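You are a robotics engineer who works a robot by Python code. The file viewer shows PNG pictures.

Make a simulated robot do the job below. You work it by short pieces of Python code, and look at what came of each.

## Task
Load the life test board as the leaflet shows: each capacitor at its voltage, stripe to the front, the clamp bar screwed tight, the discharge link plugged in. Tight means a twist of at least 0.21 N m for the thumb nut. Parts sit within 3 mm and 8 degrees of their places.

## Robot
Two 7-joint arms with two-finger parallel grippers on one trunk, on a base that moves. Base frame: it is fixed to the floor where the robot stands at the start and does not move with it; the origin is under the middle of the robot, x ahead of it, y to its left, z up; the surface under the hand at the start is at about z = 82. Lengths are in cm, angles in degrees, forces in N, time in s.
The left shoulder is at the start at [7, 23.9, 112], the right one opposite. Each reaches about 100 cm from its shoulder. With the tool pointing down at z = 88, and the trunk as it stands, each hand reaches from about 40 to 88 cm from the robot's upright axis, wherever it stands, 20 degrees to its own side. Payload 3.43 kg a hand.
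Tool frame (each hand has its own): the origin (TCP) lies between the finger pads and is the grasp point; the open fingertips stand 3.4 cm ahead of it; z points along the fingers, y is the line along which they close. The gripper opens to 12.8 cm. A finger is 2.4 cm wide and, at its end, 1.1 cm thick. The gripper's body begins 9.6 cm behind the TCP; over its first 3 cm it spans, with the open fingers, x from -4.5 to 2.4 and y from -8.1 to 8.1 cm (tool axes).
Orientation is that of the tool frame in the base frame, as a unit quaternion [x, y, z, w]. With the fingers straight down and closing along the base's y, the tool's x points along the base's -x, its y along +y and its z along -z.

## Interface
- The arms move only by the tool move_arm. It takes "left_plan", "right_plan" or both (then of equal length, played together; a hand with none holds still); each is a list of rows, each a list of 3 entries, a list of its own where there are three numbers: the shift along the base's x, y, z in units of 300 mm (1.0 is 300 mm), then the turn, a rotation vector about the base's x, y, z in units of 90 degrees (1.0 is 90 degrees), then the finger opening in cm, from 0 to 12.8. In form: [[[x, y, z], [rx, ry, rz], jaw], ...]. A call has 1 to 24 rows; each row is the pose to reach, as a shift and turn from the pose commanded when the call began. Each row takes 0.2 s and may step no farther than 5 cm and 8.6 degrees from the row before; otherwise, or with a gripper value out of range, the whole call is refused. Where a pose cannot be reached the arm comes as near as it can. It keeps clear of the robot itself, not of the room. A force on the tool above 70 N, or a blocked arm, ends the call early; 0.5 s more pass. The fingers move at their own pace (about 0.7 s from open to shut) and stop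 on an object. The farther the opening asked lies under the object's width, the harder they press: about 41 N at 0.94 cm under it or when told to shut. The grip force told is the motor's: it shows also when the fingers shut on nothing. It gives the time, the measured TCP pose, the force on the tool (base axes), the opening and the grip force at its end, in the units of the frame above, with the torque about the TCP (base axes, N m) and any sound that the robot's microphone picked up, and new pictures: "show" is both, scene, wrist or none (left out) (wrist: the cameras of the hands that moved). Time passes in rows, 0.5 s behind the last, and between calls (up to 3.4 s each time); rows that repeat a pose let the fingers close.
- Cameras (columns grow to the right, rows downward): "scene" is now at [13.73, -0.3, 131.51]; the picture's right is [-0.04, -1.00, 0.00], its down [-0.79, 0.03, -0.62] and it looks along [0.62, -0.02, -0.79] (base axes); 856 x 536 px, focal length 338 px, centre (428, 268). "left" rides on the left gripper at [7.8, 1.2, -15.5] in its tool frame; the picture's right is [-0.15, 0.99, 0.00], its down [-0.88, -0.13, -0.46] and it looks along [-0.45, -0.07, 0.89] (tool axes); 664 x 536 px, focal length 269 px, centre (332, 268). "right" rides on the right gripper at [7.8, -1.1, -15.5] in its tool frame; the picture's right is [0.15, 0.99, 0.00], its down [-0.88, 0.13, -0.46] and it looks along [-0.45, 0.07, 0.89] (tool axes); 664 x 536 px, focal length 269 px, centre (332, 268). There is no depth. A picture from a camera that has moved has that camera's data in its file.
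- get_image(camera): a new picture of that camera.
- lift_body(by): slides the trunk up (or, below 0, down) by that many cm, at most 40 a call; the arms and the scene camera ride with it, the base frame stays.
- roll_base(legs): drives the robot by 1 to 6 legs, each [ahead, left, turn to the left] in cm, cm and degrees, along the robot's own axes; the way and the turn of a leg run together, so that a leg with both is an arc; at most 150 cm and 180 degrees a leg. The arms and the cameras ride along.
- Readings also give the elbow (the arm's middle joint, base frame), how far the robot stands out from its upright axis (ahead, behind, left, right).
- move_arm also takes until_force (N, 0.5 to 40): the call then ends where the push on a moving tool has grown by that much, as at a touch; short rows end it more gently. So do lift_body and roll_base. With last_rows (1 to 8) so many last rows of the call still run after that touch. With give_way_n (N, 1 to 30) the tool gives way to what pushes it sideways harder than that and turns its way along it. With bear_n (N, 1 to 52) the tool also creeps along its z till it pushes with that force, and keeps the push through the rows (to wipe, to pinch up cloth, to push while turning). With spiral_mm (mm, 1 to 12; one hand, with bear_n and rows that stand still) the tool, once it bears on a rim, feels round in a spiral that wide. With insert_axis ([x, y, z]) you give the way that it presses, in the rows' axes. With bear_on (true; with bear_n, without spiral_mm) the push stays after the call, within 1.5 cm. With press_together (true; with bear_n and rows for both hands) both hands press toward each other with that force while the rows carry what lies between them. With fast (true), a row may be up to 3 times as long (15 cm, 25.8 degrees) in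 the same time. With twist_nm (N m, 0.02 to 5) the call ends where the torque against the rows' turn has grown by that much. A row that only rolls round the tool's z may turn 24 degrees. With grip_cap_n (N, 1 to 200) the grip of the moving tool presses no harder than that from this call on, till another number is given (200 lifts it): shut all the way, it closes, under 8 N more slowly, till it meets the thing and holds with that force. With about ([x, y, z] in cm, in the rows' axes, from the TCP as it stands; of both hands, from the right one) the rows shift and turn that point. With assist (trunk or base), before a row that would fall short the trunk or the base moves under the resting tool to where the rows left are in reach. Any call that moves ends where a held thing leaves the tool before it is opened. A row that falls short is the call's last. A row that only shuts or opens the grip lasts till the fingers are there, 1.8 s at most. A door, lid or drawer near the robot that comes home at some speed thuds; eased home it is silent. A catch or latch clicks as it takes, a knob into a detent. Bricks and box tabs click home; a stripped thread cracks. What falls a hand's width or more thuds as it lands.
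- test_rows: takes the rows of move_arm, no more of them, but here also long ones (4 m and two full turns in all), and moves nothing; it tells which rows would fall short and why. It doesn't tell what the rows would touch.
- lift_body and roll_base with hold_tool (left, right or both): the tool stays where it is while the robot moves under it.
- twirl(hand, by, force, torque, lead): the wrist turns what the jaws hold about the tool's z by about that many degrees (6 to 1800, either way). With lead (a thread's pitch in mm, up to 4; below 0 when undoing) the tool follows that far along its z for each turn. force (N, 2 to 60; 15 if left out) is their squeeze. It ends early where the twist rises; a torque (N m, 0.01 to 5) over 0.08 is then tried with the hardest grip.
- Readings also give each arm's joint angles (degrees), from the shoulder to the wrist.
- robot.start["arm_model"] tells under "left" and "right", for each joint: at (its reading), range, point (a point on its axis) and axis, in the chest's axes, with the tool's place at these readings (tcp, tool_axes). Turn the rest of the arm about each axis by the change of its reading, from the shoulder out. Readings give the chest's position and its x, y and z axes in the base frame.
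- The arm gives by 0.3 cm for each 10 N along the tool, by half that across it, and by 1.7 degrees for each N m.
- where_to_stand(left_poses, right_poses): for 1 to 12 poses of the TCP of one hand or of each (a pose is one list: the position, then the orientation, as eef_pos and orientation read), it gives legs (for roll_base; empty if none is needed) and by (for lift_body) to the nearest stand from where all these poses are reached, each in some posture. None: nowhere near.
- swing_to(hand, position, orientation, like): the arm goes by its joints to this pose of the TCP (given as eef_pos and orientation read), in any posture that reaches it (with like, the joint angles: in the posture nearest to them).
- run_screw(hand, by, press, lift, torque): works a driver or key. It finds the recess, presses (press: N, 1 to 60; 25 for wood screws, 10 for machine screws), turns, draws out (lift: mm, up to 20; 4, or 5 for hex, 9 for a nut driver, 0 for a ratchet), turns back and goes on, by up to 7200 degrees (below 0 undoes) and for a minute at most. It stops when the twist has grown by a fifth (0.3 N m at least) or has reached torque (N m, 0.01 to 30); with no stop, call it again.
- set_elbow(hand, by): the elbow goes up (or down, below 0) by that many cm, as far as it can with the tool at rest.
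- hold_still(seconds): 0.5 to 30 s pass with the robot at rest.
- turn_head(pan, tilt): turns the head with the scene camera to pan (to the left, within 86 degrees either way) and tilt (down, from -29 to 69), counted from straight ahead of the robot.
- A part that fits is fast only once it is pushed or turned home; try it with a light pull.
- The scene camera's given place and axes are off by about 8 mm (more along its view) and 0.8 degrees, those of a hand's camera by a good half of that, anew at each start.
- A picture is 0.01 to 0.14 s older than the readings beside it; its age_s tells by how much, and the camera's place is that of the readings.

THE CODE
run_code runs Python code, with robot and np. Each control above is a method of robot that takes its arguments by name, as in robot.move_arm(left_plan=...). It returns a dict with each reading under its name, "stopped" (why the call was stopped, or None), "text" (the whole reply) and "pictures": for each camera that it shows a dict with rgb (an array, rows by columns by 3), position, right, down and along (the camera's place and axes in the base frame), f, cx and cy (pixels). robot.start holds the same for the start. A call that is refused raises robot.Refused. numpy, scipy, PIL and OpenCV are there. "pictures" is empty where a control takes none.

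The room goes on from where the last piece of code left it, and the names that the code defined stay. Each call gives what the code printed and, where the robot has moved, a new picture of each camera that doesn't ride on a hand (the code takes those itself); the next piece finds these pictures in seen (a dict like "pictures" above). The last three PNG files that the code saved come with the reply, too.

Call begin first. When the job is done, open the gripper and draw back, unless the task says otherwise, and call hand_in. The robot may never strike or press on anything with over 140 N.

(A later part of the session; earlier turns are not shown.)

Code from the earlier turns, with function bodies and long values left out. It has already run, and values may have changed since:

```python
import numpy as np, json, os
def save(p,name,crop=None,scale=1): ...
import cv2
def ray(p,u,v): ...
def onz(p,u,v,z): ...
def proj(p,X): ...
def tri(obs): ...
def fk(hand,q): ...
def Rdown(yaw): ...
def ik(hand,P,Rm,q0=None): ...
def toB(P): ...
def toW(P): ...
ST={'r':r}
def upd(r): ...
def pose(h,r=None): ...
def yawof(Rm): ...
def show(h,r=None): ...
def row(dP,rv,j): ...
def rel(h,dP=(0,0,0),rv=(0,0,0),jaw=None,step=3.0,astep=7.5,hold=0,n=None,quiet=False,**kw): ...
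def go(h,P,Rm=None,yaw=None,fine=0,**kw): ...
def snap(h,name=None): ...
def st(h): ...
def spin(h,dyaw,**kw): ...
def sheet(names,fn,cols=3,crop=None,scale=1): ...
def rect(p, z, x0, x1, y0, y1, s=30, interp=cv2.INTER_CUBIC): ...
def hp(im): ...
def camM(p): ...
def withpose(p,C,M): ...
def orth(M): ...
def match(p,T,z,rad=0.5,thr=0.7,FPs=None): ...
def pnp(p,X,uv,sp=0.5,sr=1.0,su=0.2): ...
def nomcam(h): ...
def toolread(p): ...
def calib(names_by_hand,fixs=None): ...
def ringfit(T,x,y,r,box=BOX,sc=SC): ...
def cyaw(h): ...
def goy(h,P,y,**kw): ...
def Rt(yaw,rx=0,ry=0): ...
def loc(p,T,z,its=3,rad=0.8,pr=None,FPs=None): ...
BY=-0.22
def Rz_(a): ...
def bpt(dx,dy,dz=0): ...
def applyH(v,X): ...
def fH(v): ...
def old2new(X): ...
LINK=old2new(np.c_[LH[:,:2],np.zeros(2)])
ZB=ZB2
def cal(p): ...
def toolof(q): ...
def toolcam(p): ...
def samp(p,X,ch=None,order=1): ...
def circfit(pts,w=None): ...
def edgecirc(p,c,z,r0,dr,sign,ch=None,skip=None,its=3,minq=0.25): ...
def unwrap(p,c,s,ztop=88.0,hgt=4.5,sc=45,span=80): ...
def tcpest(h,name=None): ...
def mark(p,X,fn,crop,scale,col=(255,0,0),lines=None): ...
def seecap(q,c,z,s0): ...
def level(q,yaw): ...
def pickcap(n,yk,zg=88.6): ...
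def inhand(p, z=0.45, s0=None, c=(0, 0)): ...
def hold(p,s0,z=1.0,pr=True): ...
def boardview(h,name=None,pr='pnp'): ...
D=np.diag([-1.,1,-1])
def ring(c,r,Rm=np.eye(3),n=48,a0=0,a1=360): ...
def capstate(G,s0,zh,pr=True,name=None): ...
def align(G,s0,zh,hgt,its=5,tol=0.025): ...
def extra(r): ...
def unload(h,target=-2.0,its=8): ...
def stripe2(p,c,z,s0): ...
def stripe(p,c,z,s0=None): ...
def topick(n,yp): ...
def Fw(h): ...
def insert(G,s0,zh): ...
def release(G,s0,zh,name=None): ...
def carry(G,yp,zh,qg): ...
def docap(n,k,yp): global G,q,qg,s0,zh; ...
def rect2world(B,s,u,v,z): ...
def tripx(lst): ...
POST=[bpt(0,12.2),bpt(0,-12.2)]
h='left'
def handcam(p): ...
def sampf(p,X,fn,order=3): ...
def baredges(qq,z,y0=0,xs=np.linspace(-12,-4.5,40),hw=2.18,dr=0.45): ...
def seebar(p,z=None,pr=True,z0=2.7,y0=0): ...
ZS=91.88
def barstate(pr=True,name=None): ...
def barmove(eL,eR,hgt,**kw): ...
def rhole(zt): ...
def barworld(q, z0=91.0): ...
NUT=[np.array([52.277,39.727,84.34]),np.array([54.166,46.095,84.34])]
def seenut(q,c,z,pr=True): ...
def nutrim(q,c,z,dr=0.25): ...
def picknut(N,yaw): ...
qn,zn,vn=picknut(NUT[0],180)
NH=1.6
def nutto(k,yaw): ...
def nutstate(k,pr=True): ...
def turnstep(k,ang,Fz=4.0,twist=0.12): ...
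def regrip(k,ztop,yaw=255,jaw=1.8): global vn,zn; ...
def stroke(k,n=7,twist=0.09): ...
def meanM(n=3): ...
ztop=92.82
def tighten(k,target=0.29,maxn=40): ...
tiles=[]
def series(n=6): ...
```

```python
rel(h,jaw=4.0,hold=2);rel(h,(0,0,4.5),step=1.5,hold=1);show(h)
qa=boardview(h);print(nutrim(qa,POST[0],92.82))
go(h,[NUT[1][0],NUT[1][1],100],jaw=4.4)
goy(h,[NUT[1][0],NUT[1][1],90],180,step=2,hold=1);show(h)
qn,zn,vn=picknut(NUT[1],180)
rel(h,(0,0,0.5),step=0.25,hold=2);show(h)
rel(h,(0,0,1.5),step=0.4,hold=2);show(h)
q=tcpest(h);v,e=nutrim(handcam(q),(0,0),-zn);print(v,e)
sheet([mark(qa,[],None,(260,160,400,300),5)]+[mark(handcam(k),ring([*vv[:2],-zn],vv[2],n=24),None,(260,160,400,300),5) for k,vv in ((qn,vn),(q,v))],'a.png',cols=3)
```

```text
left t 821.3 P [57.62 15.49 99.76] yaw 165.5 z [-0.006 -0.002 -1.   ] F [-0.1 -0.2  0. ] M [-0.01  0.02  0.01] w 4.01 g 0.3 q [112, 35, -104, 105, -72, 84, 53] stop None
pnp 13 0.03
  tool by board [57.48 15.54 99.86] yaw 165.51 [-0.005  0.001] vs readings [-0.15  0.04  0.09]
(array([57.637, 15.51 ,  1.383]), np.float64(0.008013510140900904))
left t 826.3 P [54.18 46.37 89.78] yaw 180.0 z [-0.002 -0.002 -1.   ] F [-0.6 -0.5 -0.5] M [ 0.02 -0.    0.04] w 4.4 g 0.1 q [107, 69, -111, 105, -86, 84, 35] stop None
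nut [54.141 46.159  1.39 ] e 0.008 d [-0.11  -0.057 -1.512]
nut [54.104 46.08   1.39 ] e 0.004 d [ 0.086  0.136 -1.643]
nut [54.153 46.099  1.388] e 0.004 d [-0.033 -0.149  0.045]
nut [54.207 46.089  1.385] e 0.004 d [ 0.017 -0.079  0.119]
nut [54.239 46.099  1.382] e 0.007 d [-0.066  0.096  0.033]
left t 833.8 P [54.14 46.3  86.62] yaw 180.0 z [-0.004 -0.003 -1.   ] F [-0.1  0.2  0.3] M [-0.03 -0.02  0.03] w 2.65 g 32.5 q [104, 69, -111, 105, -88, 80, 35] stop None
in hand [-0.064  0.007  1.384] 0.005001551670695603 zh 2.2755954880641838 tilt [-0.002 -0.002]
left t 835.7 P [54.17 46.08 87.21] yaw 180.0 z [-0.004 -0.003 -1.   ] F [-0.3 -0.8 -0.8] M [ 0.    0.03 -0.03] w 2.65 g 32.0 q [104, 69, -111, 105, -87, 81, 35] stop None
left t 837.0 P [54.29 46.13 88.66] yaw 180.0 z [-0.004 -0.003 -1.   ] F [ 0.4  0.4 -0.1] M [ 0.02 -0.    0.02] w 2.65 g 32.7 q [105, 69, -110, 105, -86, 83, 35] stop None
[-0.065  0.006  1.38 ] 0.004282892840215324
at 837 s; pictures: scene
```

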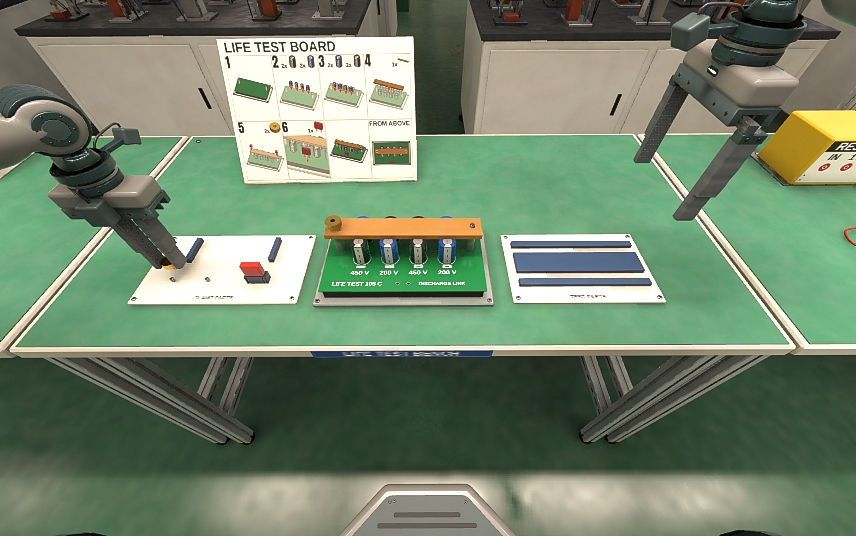

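```python
P,_=pose(h);rel(h,(0,0,100-P[2]),step=2)
go(h,[POST[1][0],POST[1][1],100]);show(h)
q=nutto(1,255)
for i in range(9):
    q,e=nutstate(1);F,M=Fw(h)
    if F[2]>2.0: break
    d=-e*0.4;d[2]=-0.11
    rel(h,d,hold=3)
mark(q,[],'n2.png',(200,100,460,330),4);
```

```text
left t 844.0 P [ 57.52  -8.85 100.15] yaw 180.0 z [-0.004 -0.001 -1.   ] F [ 0.6 -1.  -1.1] M [-0.01  0.01  0.03] w 2.65 g 32.2 q [110, 4, -100, 86, -69, 83, 78] stop None
left t 847.3 P [57.42 -8.97 98.95] yaw -104.9 z [ 0.007 -0.004 -1.   ] F [ 0.3  0.5 -0.6] M [-0.02 -0.01  0.01] w 2.65 g 32.3 q [116, 3, -111, 87, -62, 74, 151] stop None
nut [ 0.03  -0.04   3.147] tilt [-0.005  0.   ] yaw 255.1 F [ 0.3  0.5 -0.6] M [-0.02 -0.01  0.01] w 2.65
in hand (array([-0.06 ,  0.007,  1.396]), np.float64(0.0176633743804242))
nut [-0.159 -0.009  0.78 ] tilt [0.003 0.001] yaw 255.2 F [-0.3  0.7 -0.3] M [0.03 0.01 0.01] w 2.65
nut [-0.051  0.007  0.157] tilt [0.003 0.   ] yaw 255.2 F [ 0.3  0.3 -0.6] M [0.02 0.01 0.01] w 2.65
nut [ 0.074 -0.008  0.227] tilt [ 0.004 -0.   ] yaw 255.2 F [ 0.7  1.  -0.9] M [-0.01 -0.02 -0.01] w 2.65
nut [ 0.073 -0.006  0.227] tilt [ 0.004 -0.   ] yaw 255.2 F [0.4 1.1 0.2] M [-0.01 -0.01 -0.01] w 2.65
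nut [-0.099 -0.     0.273] tilt [0.003 0.001] yaw 255.2 F [ 0.5  1.  -0.3] M [0.01 0.   0.01] w 2.65
nut [0.02  0.102 0.246] tilt [0.005 0.001] yaw 255.2 F [-0.7 -0.6 -1.3] M [ 0.03 -0.   -0.04] w 2.65
nut [ 0.018 -0.006  0.339] tilt [ 0.003 -0.   ] yaw 255.2 F [ 0.2  0.5 -0.2] M [-0.02 -0.01 -0.02] w 2.65
nut [ 0.031 -0.006  0.329] tilt [0.004 0.   ] yaw 255.2 F [ 0.2  0.5 -0.2] M [-0.02 -0.01 -0.02] w 2.65
nut [ 0.026 -0.007  0.323] tilt [ 0.005 -0.   ] yaw 255.2 F [-0.1 -1.1 -1. ] M [ 0.    0.   -0.01] w 2.65
nut [0.024 0.002 0.119] tilt [0.003 0.   ] yaw 255.2 F [-0.1  0.3 -1.1] M [ 0.    0.   -0.01] w 2.65
nut [ 0.029  0.002 -0.01 ] tilt [0.003 0.   ] yaw 255.2 F [ 0.  -0.4 -1.1] M [-0.    0.01  0.01] w 2.65
nut [-0.031  0.006 -0.116] tilt [0.004 0.   ] yaw 255.2 F [-0.   0.1 -0.3] M [ 0.01 -0.02  0.01] w 2.65
nut [-0.007 -0.047 -0.129] tilt [ 0.003 -0.001] yaw 255.2 F [-0.4  2.4 -1.2] M [0.04 0.02 0.  ] w 2.65
nut [-0.002 -0.014 -0.222] tilt [ 0.001 -0.001] yaw 255.2 F [2.5 1.4 0.3] M [ 0.07 -0.13 -0.03] w 2.65
nut [-0.004 -0.014 -0.223] tilt [ 0.001 -0.001] yaw 255.2 F [2.8 0.  4. ] M [ 0.09 -0.01 -0.01] w 2.65
at 861 s; pictures: scene, n2.png
```

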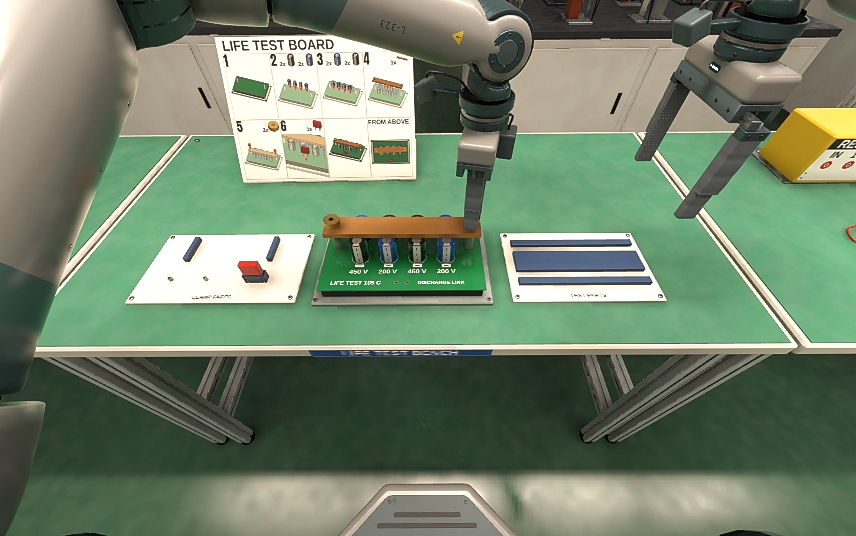

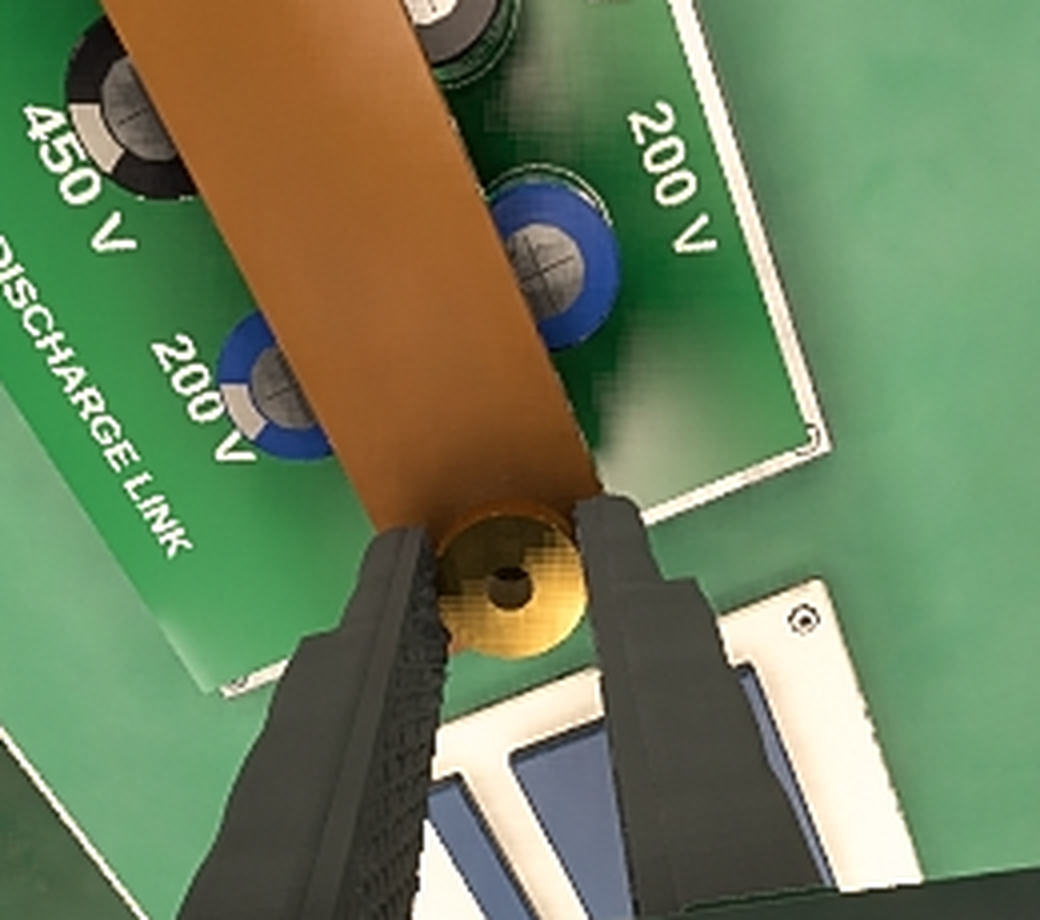

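```python
for i in range(7):
    r,q,e=turnstep(1,-43)
    if r['stopped']: break
z1=e[2]
for i in range(5):
    rel(h,(0,0,0.09),hold=3);q,e=nutstate(1)
    if Fw(h)[0][2]<-3.5: break
print(z1,e[2])
```

```text
nut [-0.009 -0.013 -0.234] tilt [ 0.003 -0.001] yaw 212.2 F [-0.3 -1.2  3.4] M [-0.02  0.    0.05] w 2.65
nut [-0.01  -0.016 -0.228] tilt [ 0.005 -0.003] yaw 169.2 F [-1.8 -0.8  3.8] M [ 0.02 -0.01  0.02] w 2.65
nut [-0.001 -0.006 -0.259] tilt [ 0.001 -0.005] yaw 126.2 F [ 1.  -2.5  3.1] M [-0.01 -0.    0.05] w 2.65
nut [-0.041  0.028 -0.255] tilt [-0.007 -0.   ] yaw 83.1 F [-1.7 -0.9  3.5] M [0.02 0.01 0.01] w 2.65
nut [-0.015  0.009 -0.297] tilt [-0.007  0.002] yaw 39.9 F [ 0.9 -0.4  4. ] M [-0.02  0.    0.03] w 2.65
nut [-0.007  0.003 -0.292] tilt [-0.01   0.007] yaw -2.8 F [ 3.6 -3.4  4.7] M [ 0.03 -0.06  0.03] w 2.65
nut [-0.003  0.002 -0.324] tilt [-0.002  0.006] yaw -46.2 F [-0.5  1.2  3.4] M [ 0.04  0.01 -0.01] w 2.65
nut [-0.003  0.001 -0.326] tilt [-0.002  0.006] yaw -46.2 F [0.8 0.5 2.9] M [-0.03  0.02 -0.01] w 2.65
nut [-0.002  0.002 -0.326] tilt [-0.001  0.006] yaw -46.2 F [0.2 0.3 1.4] M [ 0.02 -0.    0.01] w 2.65
nut [-0.003  0.003 -0.323] tilt [-0.001  0.006] yaw -46.2 F [-0.6  0.3 -0.6] M [-0.01  0.02 -0.04] w 2.65
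nut [-0.002  0.002 -0.324] tilt [-0.001  0.006] yaw -46.2 F [-1.3  0.3 -6.4] M [-0.03  0.    0.06] w 2.65
-0.32362545698113365 -0.32436225629241733
at 877 s; pictures: scene
```

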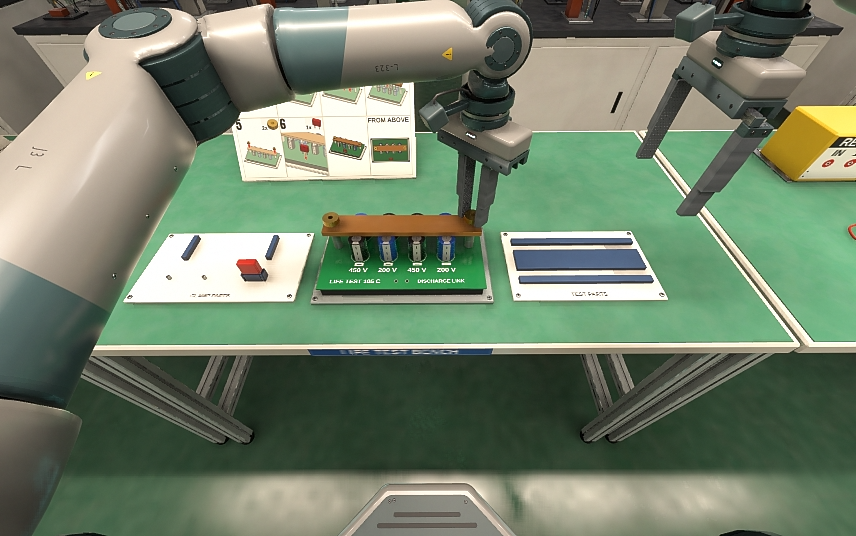

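```python
ztop=ZS-0.324+NH
for s_i in range(5):
    regrip(1,ztop,yaw=250);done,ztop=stroke(1);print('top',ztop)
    if done: break
show(h)
```

```text
nut seen [ 0.001 -0.008  1.393] d [-0.004 -0.029 -0.011]
gripped [-0.     0.036 -2.33 ] 2.66 37.8
nut [ 0.037 -0.028 -0.316] tilt [ 0.005 -0.001] yaw 207.0 F [-0.7 -3.9  0. ] M [ 0.   -0.04  0.04] w 2.66
nut [ 0.02  -0.05  -0.348] tilt [ 0.005 -0.006] yaw 164.2 F [-0.6 -1.   2.4] M [-0.02  0.01  0.02] w 2.66
nut [-0.009 -0.039 -0.397] tilt [ 0.004 -0.011] yaw 120.9 F [-3.4  0.1  0.1] M [-0.05 -0.04  0.03] w 2.66
nut [-0.043 -0.007 -0.368] tilt [-0.005 -0.005] yaw 77.9 F [-3.1  2.8  3.2] M [-0.04 -0.06  0.07] w 2.66
nut [-0.057  0.015 -0.43 ] tilt [-0.008 -0.002] yaw 35.0 F [-3.8 -0.7  0.9] M [-0.04 -0.05  0.04] w 2.66
nut [-0.037  0.038 -0.442] tilt [-0.005  0.003] yaw -7.9 F [-0.5  0.5  0.1] M [-0.05 -0.02  0.03] w 2.66
nut [ 0.006  0.054 -0.443] tilt [ 0.005 -0.002] yaw -50.9 F [-1.8  4.4  0.3] M [0.06 0.02 0.02] w 2.66
top 93.0368045882954
nut seen [-0.032 -0.031  1.39 ] d [-0.005  0.059  0.005]
gripped [ 0.041  0.043 -2.289] 2.66 36.4
nut [ 0.05  -0.033 -0.467] tilt [-0.001  0.002] yaw 207.0 F [-1.1  3.1  0. ] M [-0.05 -0.01  0.02] w 2.66
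nut [ 0.015 -0.067 -0.475] tilt [0.001 0.005] yaw 164.0 F [ 3.6 -2.  -0.1] M [ 0.   -0.04  0.04] w 2.66
nut [-0.015 -0.056 -0.53 ] tilt [0.007 0.002] yaw 120.9 F [-1.9 -2.8  2.3] M [-0.09 -0.    0.03] w 2.66
nut [-0.073 -0.014 -0.528] tilt [0.006 0.   ] yaw 78.0 F [-3.6 -3.5  0.1] M [-0.06 -0.01  0.03] w 2.66
nut [-0.075  0.024 -0.552] tilt [ 0.002 -0.006] yaw 35.1 F [-4.  -0.5  3.9] M [-0.05  0.18  0.02] w 2.66
nut [-0.043  0.056 -0.548] tilt [ 0.001 -0.008] yaw -7.9 F [-4.4  2.3  1.7] M [-0.01  0.05  0.04] w 2.66
nut [ 0.015  0.064 -0.563] tilt [-0.003 -0.003] yaw -50.7 F [-1.   2.5 -0.7] M [-0.04 -0.04  0.02] w 2.66
top 92.91697597283687
nut seen [-0.055 -0.038  1.397] d [-0.016  0.057  0.011]
gripped [-0.032  0.001 -2.26 ] 2.64 36.4
nut [-0.012 -0.005 -0.576] tilt [ 0.005 -0.004] yaw 207.0 F [-0.4  0.5 -0.2] M [ 0.01 -0.05  0.04] w 2.64
nut [ 0.001 -0.007 -0.564] tilt [ 0.004 -0.007] yaw 164.1 F [-0.7  0.2 -0.1] M [-0.12  0.03  0.02] w 2.64
nut [ 0.008  0.002 -0.619] tilt [ 0.001 -0.011] yaw 121.1 F [-0.5  0.3  2.6] M [-0.03 -0.01  0.04] w 2.64
nut [-0.013  0.005 -0.629] tilt [-0.01  -0.008] yaw 77.7 F [-3.6  1.3  2.3] M [-0.02 -0.09  0.03] w 2.64
nut [-0.019 -0.    -0.653] tilt [-0.012 -0.002] yaw 35.0 F [-2.5  4.   2.9] M [-0.02  0.    0.05] w 2.64
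nut [-0.018 -0.    -0.647] tilt [-0.005  0.004] yaw -8.3 F [-0.6  2.8 -0.4] M [-0.03 -0.01  0.  ] w 2.64
nut [ 0.025 -0.001 -0.676] tilt [0.008 0.004] yaw -51.0 F [1.4 2.2 0.9] M [-0.05  0.01 -0.01] w 2.64
top 92.8041789462463
nut seen [-0.012 -0.02   1.4  ] d [-0.002  0.054  0.062]
gripped [-0.041  0.001 -2.221] 2.63 36.8
nut [-0.003 -0.008 -0.679] tilt [-0.001  0.003] yaw 206.8 F [-0.  -3.7 -1. ] M [-0.01 -0.01  0.04] w 2.63
nut [ 0.004 -0.014 -0.687] tilt [0.004 0.001] yaw 163.9 F [-0.5 -2.8  2.3] M [-0.05  0.03  0.04] w 2.63
nut [ 0.009 -0.01  -0.743] tilt [ 0.005 -0.004] yaw 120.9 F [-1.  -3.5  0. ] M [-0.05 -0.04  0.04] w 2.63
nut [-0.013  0.013 -0.707] tilt [ 0.    -0.002] yaw 78.1 F [-1.5  0.1 -0.1] M [-0.09 -0.09  0.  ] w 2.63
nut [-0.029  0.001 -0.747] tilt [-0.002 -0.003] yaw 34.4 F [-3.8  0.1 -0.2] M [-0.11 -0.02  0.  ] w 2.63
   >> stopped in row 4 (left hand): the torque grew by the amount asked; the commanded pose is now the measured one
STOPPED stopped in row 4 (left hand): the torque grew by the amount asked; the commanded pose is now the measured one
nut [-0.023  0.006 -0.754] tilt [ 0.001 -0.003] yaw 11.6 F [ 0.6  0.3 -0.4] M [-0.01  0.02 -0.12] w 2.62
top 92.7264791087658
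left t 968.3 P [57.45 -8.96 94.96] yaw 11.6 z [-0.001  0.004 -1.   ] F [ 0.6  0.3 -0.4] M [-0.01  0.02 -0.12] w 2.62 g 36.5 q [99, 5, -92, 87, -81, 90, -86] stop stopped in row 4 (left hand): the torque grew by the amount asked; the commanded pose is now the measured one
at 968 s; pictures: scene
```

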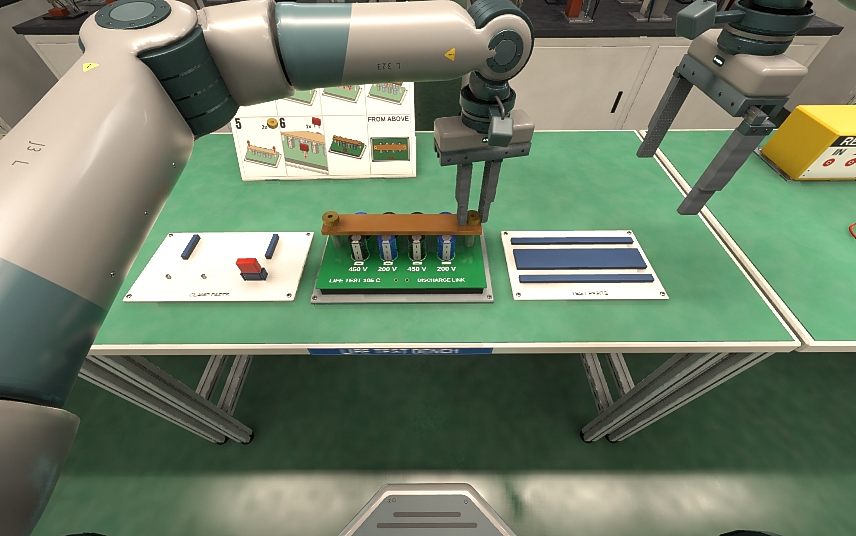

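```python
regrip(1,92.8,yaw=230,jaw=1.6)
hist=[]
for i in range(40):
    F,M=Fw(h);a=-5.0;P,Rm=pose(h);off=Rm@D@[vn[0],vn[1],0]
    d=np.r_[np.where(np.abs(F[:2])>2,F[:2]*0.008,0),0];d[:2]+=(off-Rz_(a)@off)[:2]
    r=rel(h,d,(0,0,a),astep=1.7);F,M=Fw(h);hist.append(M[2]);print('yaw %.1f twist %.2f'%(cyaw(h),M[2]),'F',F.round(1),r[h+'_width'])
    if (len(hist)>2 and np.mean(hist[-3:])>=0.32) or M[2]>0.42: break
    if len(hist)>6 and np.mean(hist[-3:])<max(hist)-0.12: print('fell');break
series(3);nutstate(1);
```

```text
nut seen [0.008 0.011 1.396] d [-0.044  0.018 -0.074]
gripped [ 0.031  0.005 -2.374] 2.65 41.3
yaw 225.5 twist 0.11 F [-0.7  0.6 -0.3] 2.64
yaw 220.6 twist 0.18 F [-0.3  0.1  0.8] 2.64
yaw 215.7 twist 0.19 F [-1.3 -1.1 -0.2] 2.61
yaw 210.7 twist 0.18 F [-1.1  0.3  1.6] 2.61
yaw 205.7 twist 0.21 F [0.3 1.2 0.4] 2.61
yaw 200.6 twist 0.22 F [ 2.2 -0.8  0.2] 2.61
yaw 195.6 twist 0.22 F [ 3.1 -4.  -0.4] 2.61
yaw 190.8 twist 0.23 F [-1.9 -1.7  0. ] 2.61
yaw 185.8 twist 0.23 F [-0.8  0.9  0.4] 2.61
yaw 180.9 twist 0.26 F [-0.4 -0.3 -0.1] 2.61
yaw 175.6 twist 0.23 F [-0.7  0.3 -1. ] 2.61
yaw 171.1 twist 0.33 F [-1.9 -0.6 -2.9] 2.61
yaw 166.0 twist 0.34 F [-1.1  1.1 -5.2] 2.61
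yaw 161.1 twist 0.30 F [-1.2  1.1 -0.7] 2.61
yaw 160.7 [0.3  0.17 0.11 0.08] F [-1.5 -0.1 -0.9] 2.61 61.0
nut [ 0.036 -0.024 -0.694] tilt [ 0.005 -0.004] yaw 160.7 F [-1.5 -0.1 -0.9] M [ 0.02 -0.03  0.08] w 2.61
at 995 s; pictures: scene
```

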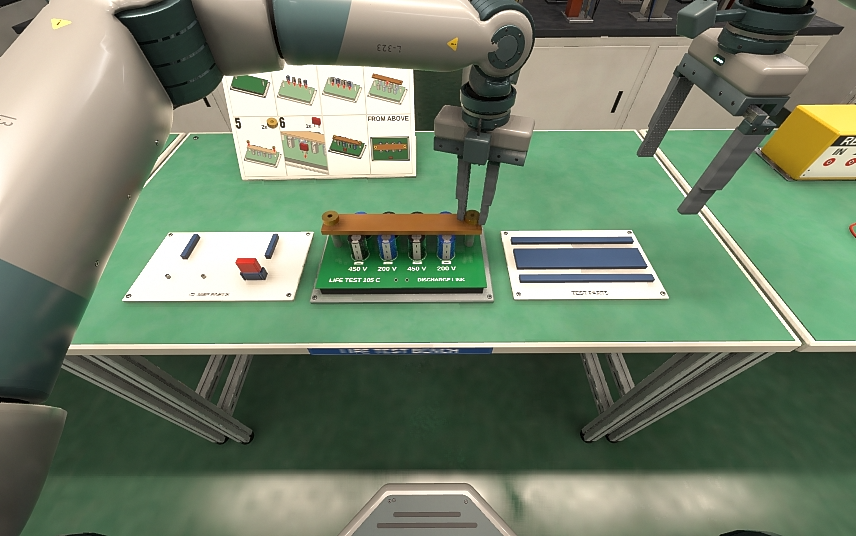

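```python
for i in range(4):
    F,M=Fw(h);a=-4.0
    r=rel(h,np.r_[np.where(np.abs(F[:2])>2,F[:2]*0.008,0),0],(0,0,a),astep=1.4);F,M=Fw(h);print('yaw %.1f twist %.2f'%(cyaw(h),M[2]),'F',F.round(1),r[h+'_width'])
    if M[2]>0.40: break
upd(robot.hold_still(seconds=1.0))
rel(h,jaw=4.0,hold=2);rel(h,(0,0,5),step=1.5,hold=1);show(h)
LK=np.array([52.283,30.237,87.25])
go(h,[LK[0],LK[1],100],jaw=3.4)
goy(h,[LK[0],LK[1],93],90+BY,step=2,hold=1);show(h)
q=tcpest(h,'lk0')
sheet([mark(q,[LK],None,(250,130,410,290),6),dict(rgb=rect(q,87.25,48.28,56.28,26.24,34.24,120))],'k.png',cols=2)
```

```text
yaw 157.1 twist 0.37 F [-2.8 -0.1 -0.1] 2.61
yaw 152.9 twist 0.21 F [-1.1 -3.7 -0.3] 2.61
yaw 149.1 twist 0.39 F [ 0.3 -2.8 -1.6] 2.61
yaw 145.1 twist 0.40 F [-0.9 -3.2 -0.6] 2.61
left t 1002.4 P [ 57.45  -8.66 100.08] yaw 144.5 z [-0.006  0.003 -1.   ] F [-0.3 -0.6 -0.7] M [-0.02 -0.01 -0.01] w 4.03 g 0.1 q [108, 5, -96, 85, -72, 87, 44] stop None
left t 1009.0 P [52.18 30.1  92.98] yaw 89.9 z [ 0.005 -0.004 -1.   ] F [-0.4  0.7 -0.4] M [ 0.01  0.01 -0.01] w 3.43 g 0.1 q [102, 58, -97, 118, -83, 89, -29] stop None
at 1009 s; pictures: scene, k.png
```

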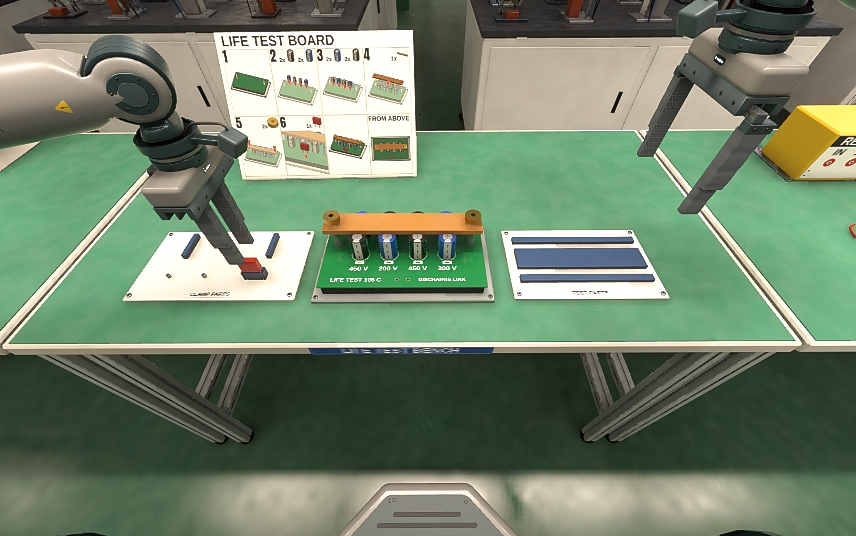

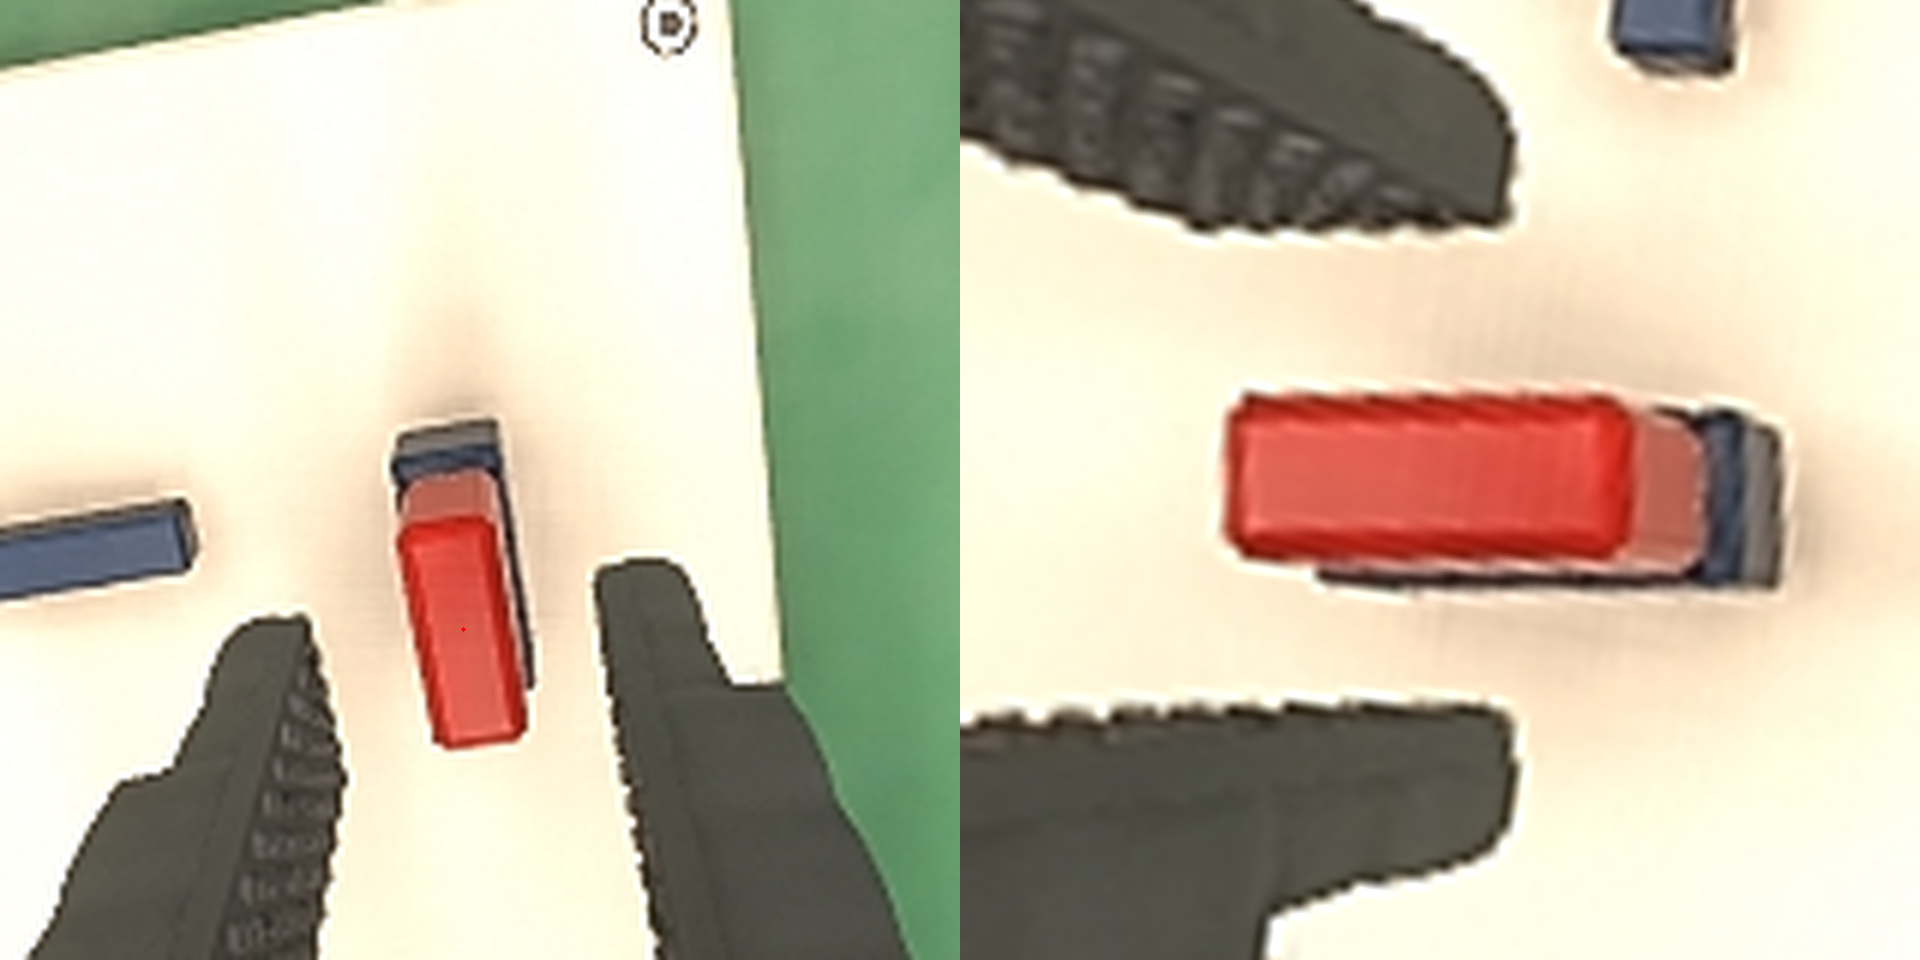

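```python
def seelink(qq,z,c=(0,0),pr=True):
    c=np.array(c,float);fn=lambda im:(im[...,0]-im[...,1])/(im[...,0]+im[...,1]+20)
    for it in range(2):
        ex=[];ey=[];t=np.linspace(-.3,.3,61)
        for sg in (-1,1):
            xx=c[0]+sg*1.68+t;X=np.stack(np.broadcast_arrays(xx[None],c[1]+np.linspace(-.4,.4,12)[:,None],z),-1)
            d=(-sg*np.gradient(sampf(qq,X,fn),axis=1)).mean(0);ex.append(xx[d.argmax()])
            yy=c[1]+sg*0.68+t;xs=c[0]+np.linspace(-1.3,1.3,30);X=np.stack(np.broadcast_arrays(xs[:,None],yy[None],z),-1)
            d=cv2.GaussianBlur(-sg*np.gradient(sampf(qq,X,fn),axis=1),(0,0),sigmaX=3,sigmaY=1);ey.append(np.polyfit(xs-c[0],yy[d.argmax(1)],1))
        ey=np.array(ey);c=np.array([np.mean(ex),ey[:,1].mean()])
    if pr: print('link',c.round(3),'len %.3f wid %.3f slope %.3f'%(ex[1]-ex[0],ey[1,1]-ey[0,1],ey[:,0].mean()))
    return c,ey[:,0].mean(),ex[1]-ex[0]
for zt in (91.2,88.4,88.4,88.4):
    q=tcpest(h);zl=q['Pt'][2]-LK[2];c,sl,ln=seelink(handcam(q),-zl,((q['Rt']@D).T@(LK-q['Pt']))[:2])
    d=q['Rt']@D@np.r_[c,-zl]+[0,0,zt-LK[2]];rv=level(q,90+BY);print('d',d,rv)
    if zt<89 and np.linalg.norm(d[:2])<0.08 and abs(d[2])<0.12: break
    if np.linalg.norm(rv)<0.3: rv*=0
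    if np.linalg.norm(d)<0.2: d*=0.7
    r=rel(h,d,rv,step=0.7,hold=2,until_force=5);assert not r['stopped']
rel(h,jaw=1.7,hold=2);rel(h,jaw=0.3,hold=5);show(h)
upd(robot.hold_still(seconds=1.0))
ql=tcpest(h);zl=ql['Pt'][2]-LK[2];print('zl',zl);cl,_,_=seelink(handcam(ql),-zl)
for d in (0.3,0.5,0.8,1.4):
    rel(h,(0,0,d),step=0.3,hold=2);show(h);q=tcpest(h);seelink(handcam(q),-zl)
sheet([mark(handcam(k),[[cl[0]+a,cl[1]+b,-zl] for a in (-1.68,0,1.68) for b in (-.68,0,.68)],None,(260,170,400,310),6) for k in (ql,q)],'k2.png',cols=2)
```

```text
link [ 0.283 -0.1  ] len 3.390 wid 1.356 slope 0.002
d [ 0.121  0.26  -1.734] [ 0.233  0.211 -0.134]
link [0.034 0.02 ] len 3.420 wid 1.361 slope 0.005
d [-0.018  0.047 -2.856] [-0.193  0.023  0.25 ]
link [-0.193  0.139] len 3.380 wid 1.353 slope 0.003
d [-0.14  -0.188  0.083] [-0.206  0.025  0.166]
link [-0.075 -0.07 ] len 3.390 wid 1.361 slope 0.006
d [ 0.072 -0.073 -0.067] [-0.127  0.114  0.169]
left t 1016.3 P [52.1  30.25 88.34] yaw 89.5 z [-0.002  0.004 -1.   ] F [-0.   0.1  0.7] M [ 0.01  0.   -0.02] w 1.29 g 40.8 q [97, 57, -100, 118, -88, 85, -30] stop None
zl 1.1436916865302464
link [ 0.155 -0.064] len 3.400 wid 1.247 slope -0.031
left t 1018.0 P [52.26 30.4  88.61] yaw 89.6 z [-0.004  0.005 -1.   ] F [ 1.1 -0.2 -0.3] M [0.01 0.   0.02] w 1.29 g 41.1 q [98, 58, -100, 118, -88, 86, -30] stop None
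link [ 0.155 -0.064] len 3.410 wid 1.254 slope -0.033
left t 1018.9 P [52.17 30.22 89.13] yaw 89.5 z [-0.     0.003 -1.   ] F [ 0.6 -0.   0.3] M [ 0.02 -0.01 -0.01] w 1.29 g 41.2 q [98, 57, -99, 118, -88, 86, -30] stop None
link [ 0.155 -0.066] len 3.400 wid 1.253 slope -0.031
left t 1020.0 P [52.2  30.13 89.88] yaw 89.7 z [-0.002  0.004 -1.   ] F [0.6 0.6 0.3] M [ 0.02  0.01 -0.01] w 1.29 g 40.5 q [99, 57, -99, 118, -87, 87, -30] stop None
link [ 0.16  -0.064] len 3.410 wid 1.250 slope -0.031
left t 1021.5 P [52.19 30.17 91.36] yaw 89.6 z [-0.     0.003 -1.   ] F [-0.1 -0.2  0. ] M [ 0.01  0.   -0.01] w 1.29 g 41.2 q [100, 57, -98, 118, -85, 88, -30] stop None
link [ 0.155 -0.064] len 3.400 wid 1.250 slope -0.034
at 1022 s; pictures: scene, k2.png
```

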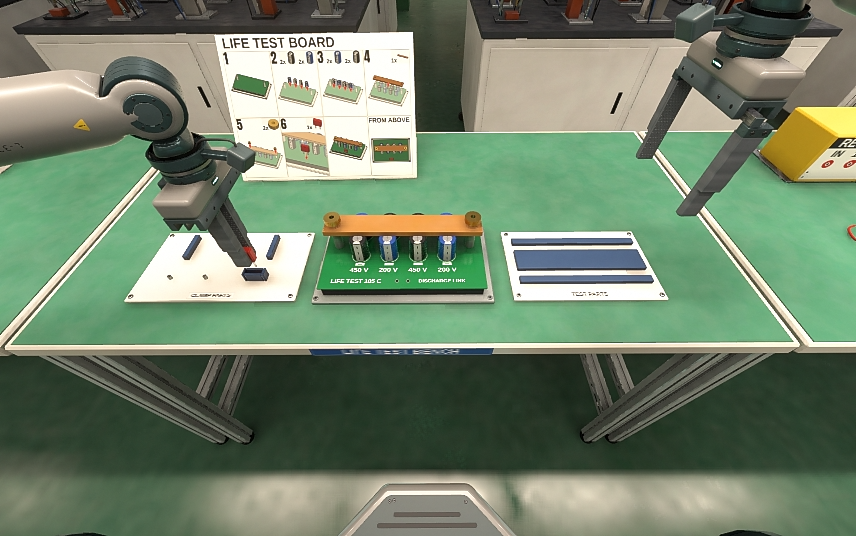

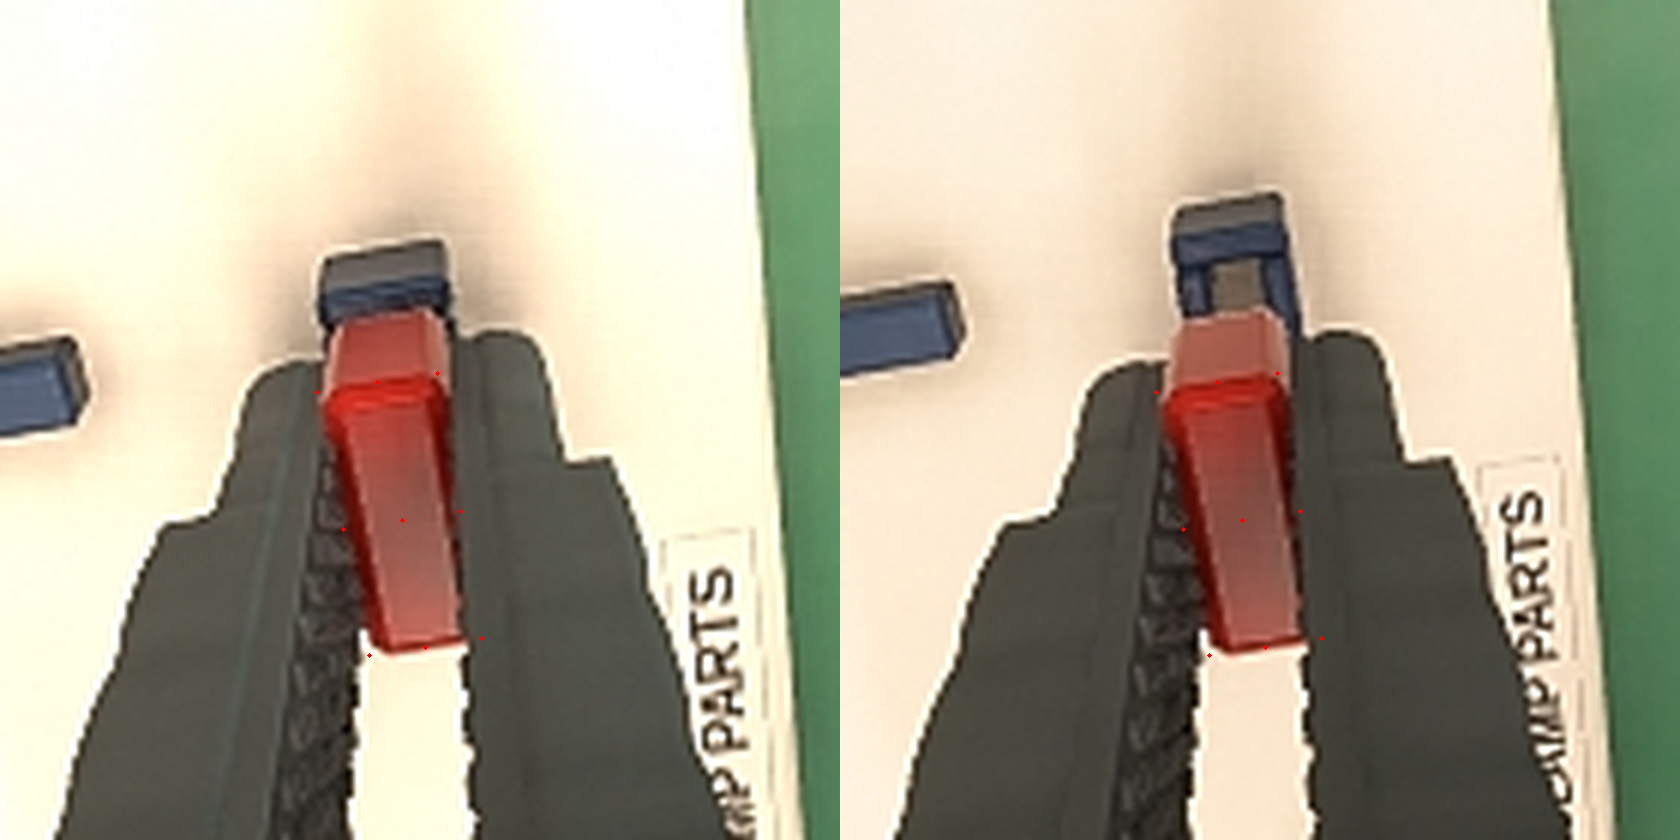

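```python
LC_=LINK.mean(0);LH_=2.8
def linkstate(pr=True):
    q=boardview(h,pr=None);c,_,ln=seelink(handcam(q),-zl,(0.155,0),pr=False);Rc=q['Rt']@D
    bot=q['Pt']+Rc@[c[0],0,-zl-LH_];tip=bot-1.5*Rc[:,2];e=np.r_[(tip-LC_)[:2],bot[2]-ZB];ye=yawof(q['Rt'])-90-BY
    if pr: F,M=Fw(h);print('link',e.round(3),'yaw err %.1f'%ye,'tilt',Rc[:2,2].round(3),'inhand %.3f len %.2f'%(c[0],ln),'F',F.round(1),'M',M.round(2))
    return q,e,ye
P,_=pose(h);rel(h,(0,0,98-P[2]),step=2)
go(h,[LC_[0],LC_[1],98],yaw=90+BY,step=2.5,hold=1);show(h)
q,e,ye=linkstate()
rel(h,-e+[0,0,3.0],level(q,90+BY),step=1.0,hold=2,until_force=4);q,e,ye=linkstate()
S=snap('scene');save(S,'k3.png',(360,235,450,305),12)
mark(q,LINK,'k4.png',(200,100,460,330),4);
```

```text
left t 1025.7 P [48.96  3.56 98.37] yaw 90.1 z [-0.003 -0.008 -1.   ] F [ 0.3 -0.2  1.1] M [-0.01 -0.02  0.01] w 1.29 g 41.1 q [106, 23, -93, 115, -75, 86, 1] stop None
link [-0.138  0.301  8.723] yaw err 0.3 tilt [0.003 0.009] inhand 0.135 len 3.38 F [ 0.3 -0.2  1.1] M [-0.01 -0.02  0.01]
link [ 0.047 -0.165  3.073] yaw err -0.2 tilt [-0.002 -0.003] inhand 0.135 len 3.38 F [-0.4 -0.7  1. ] M [0.04 0.   0.  ]
at 1029 s; pictures: scene, k3.png, k4.png
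```

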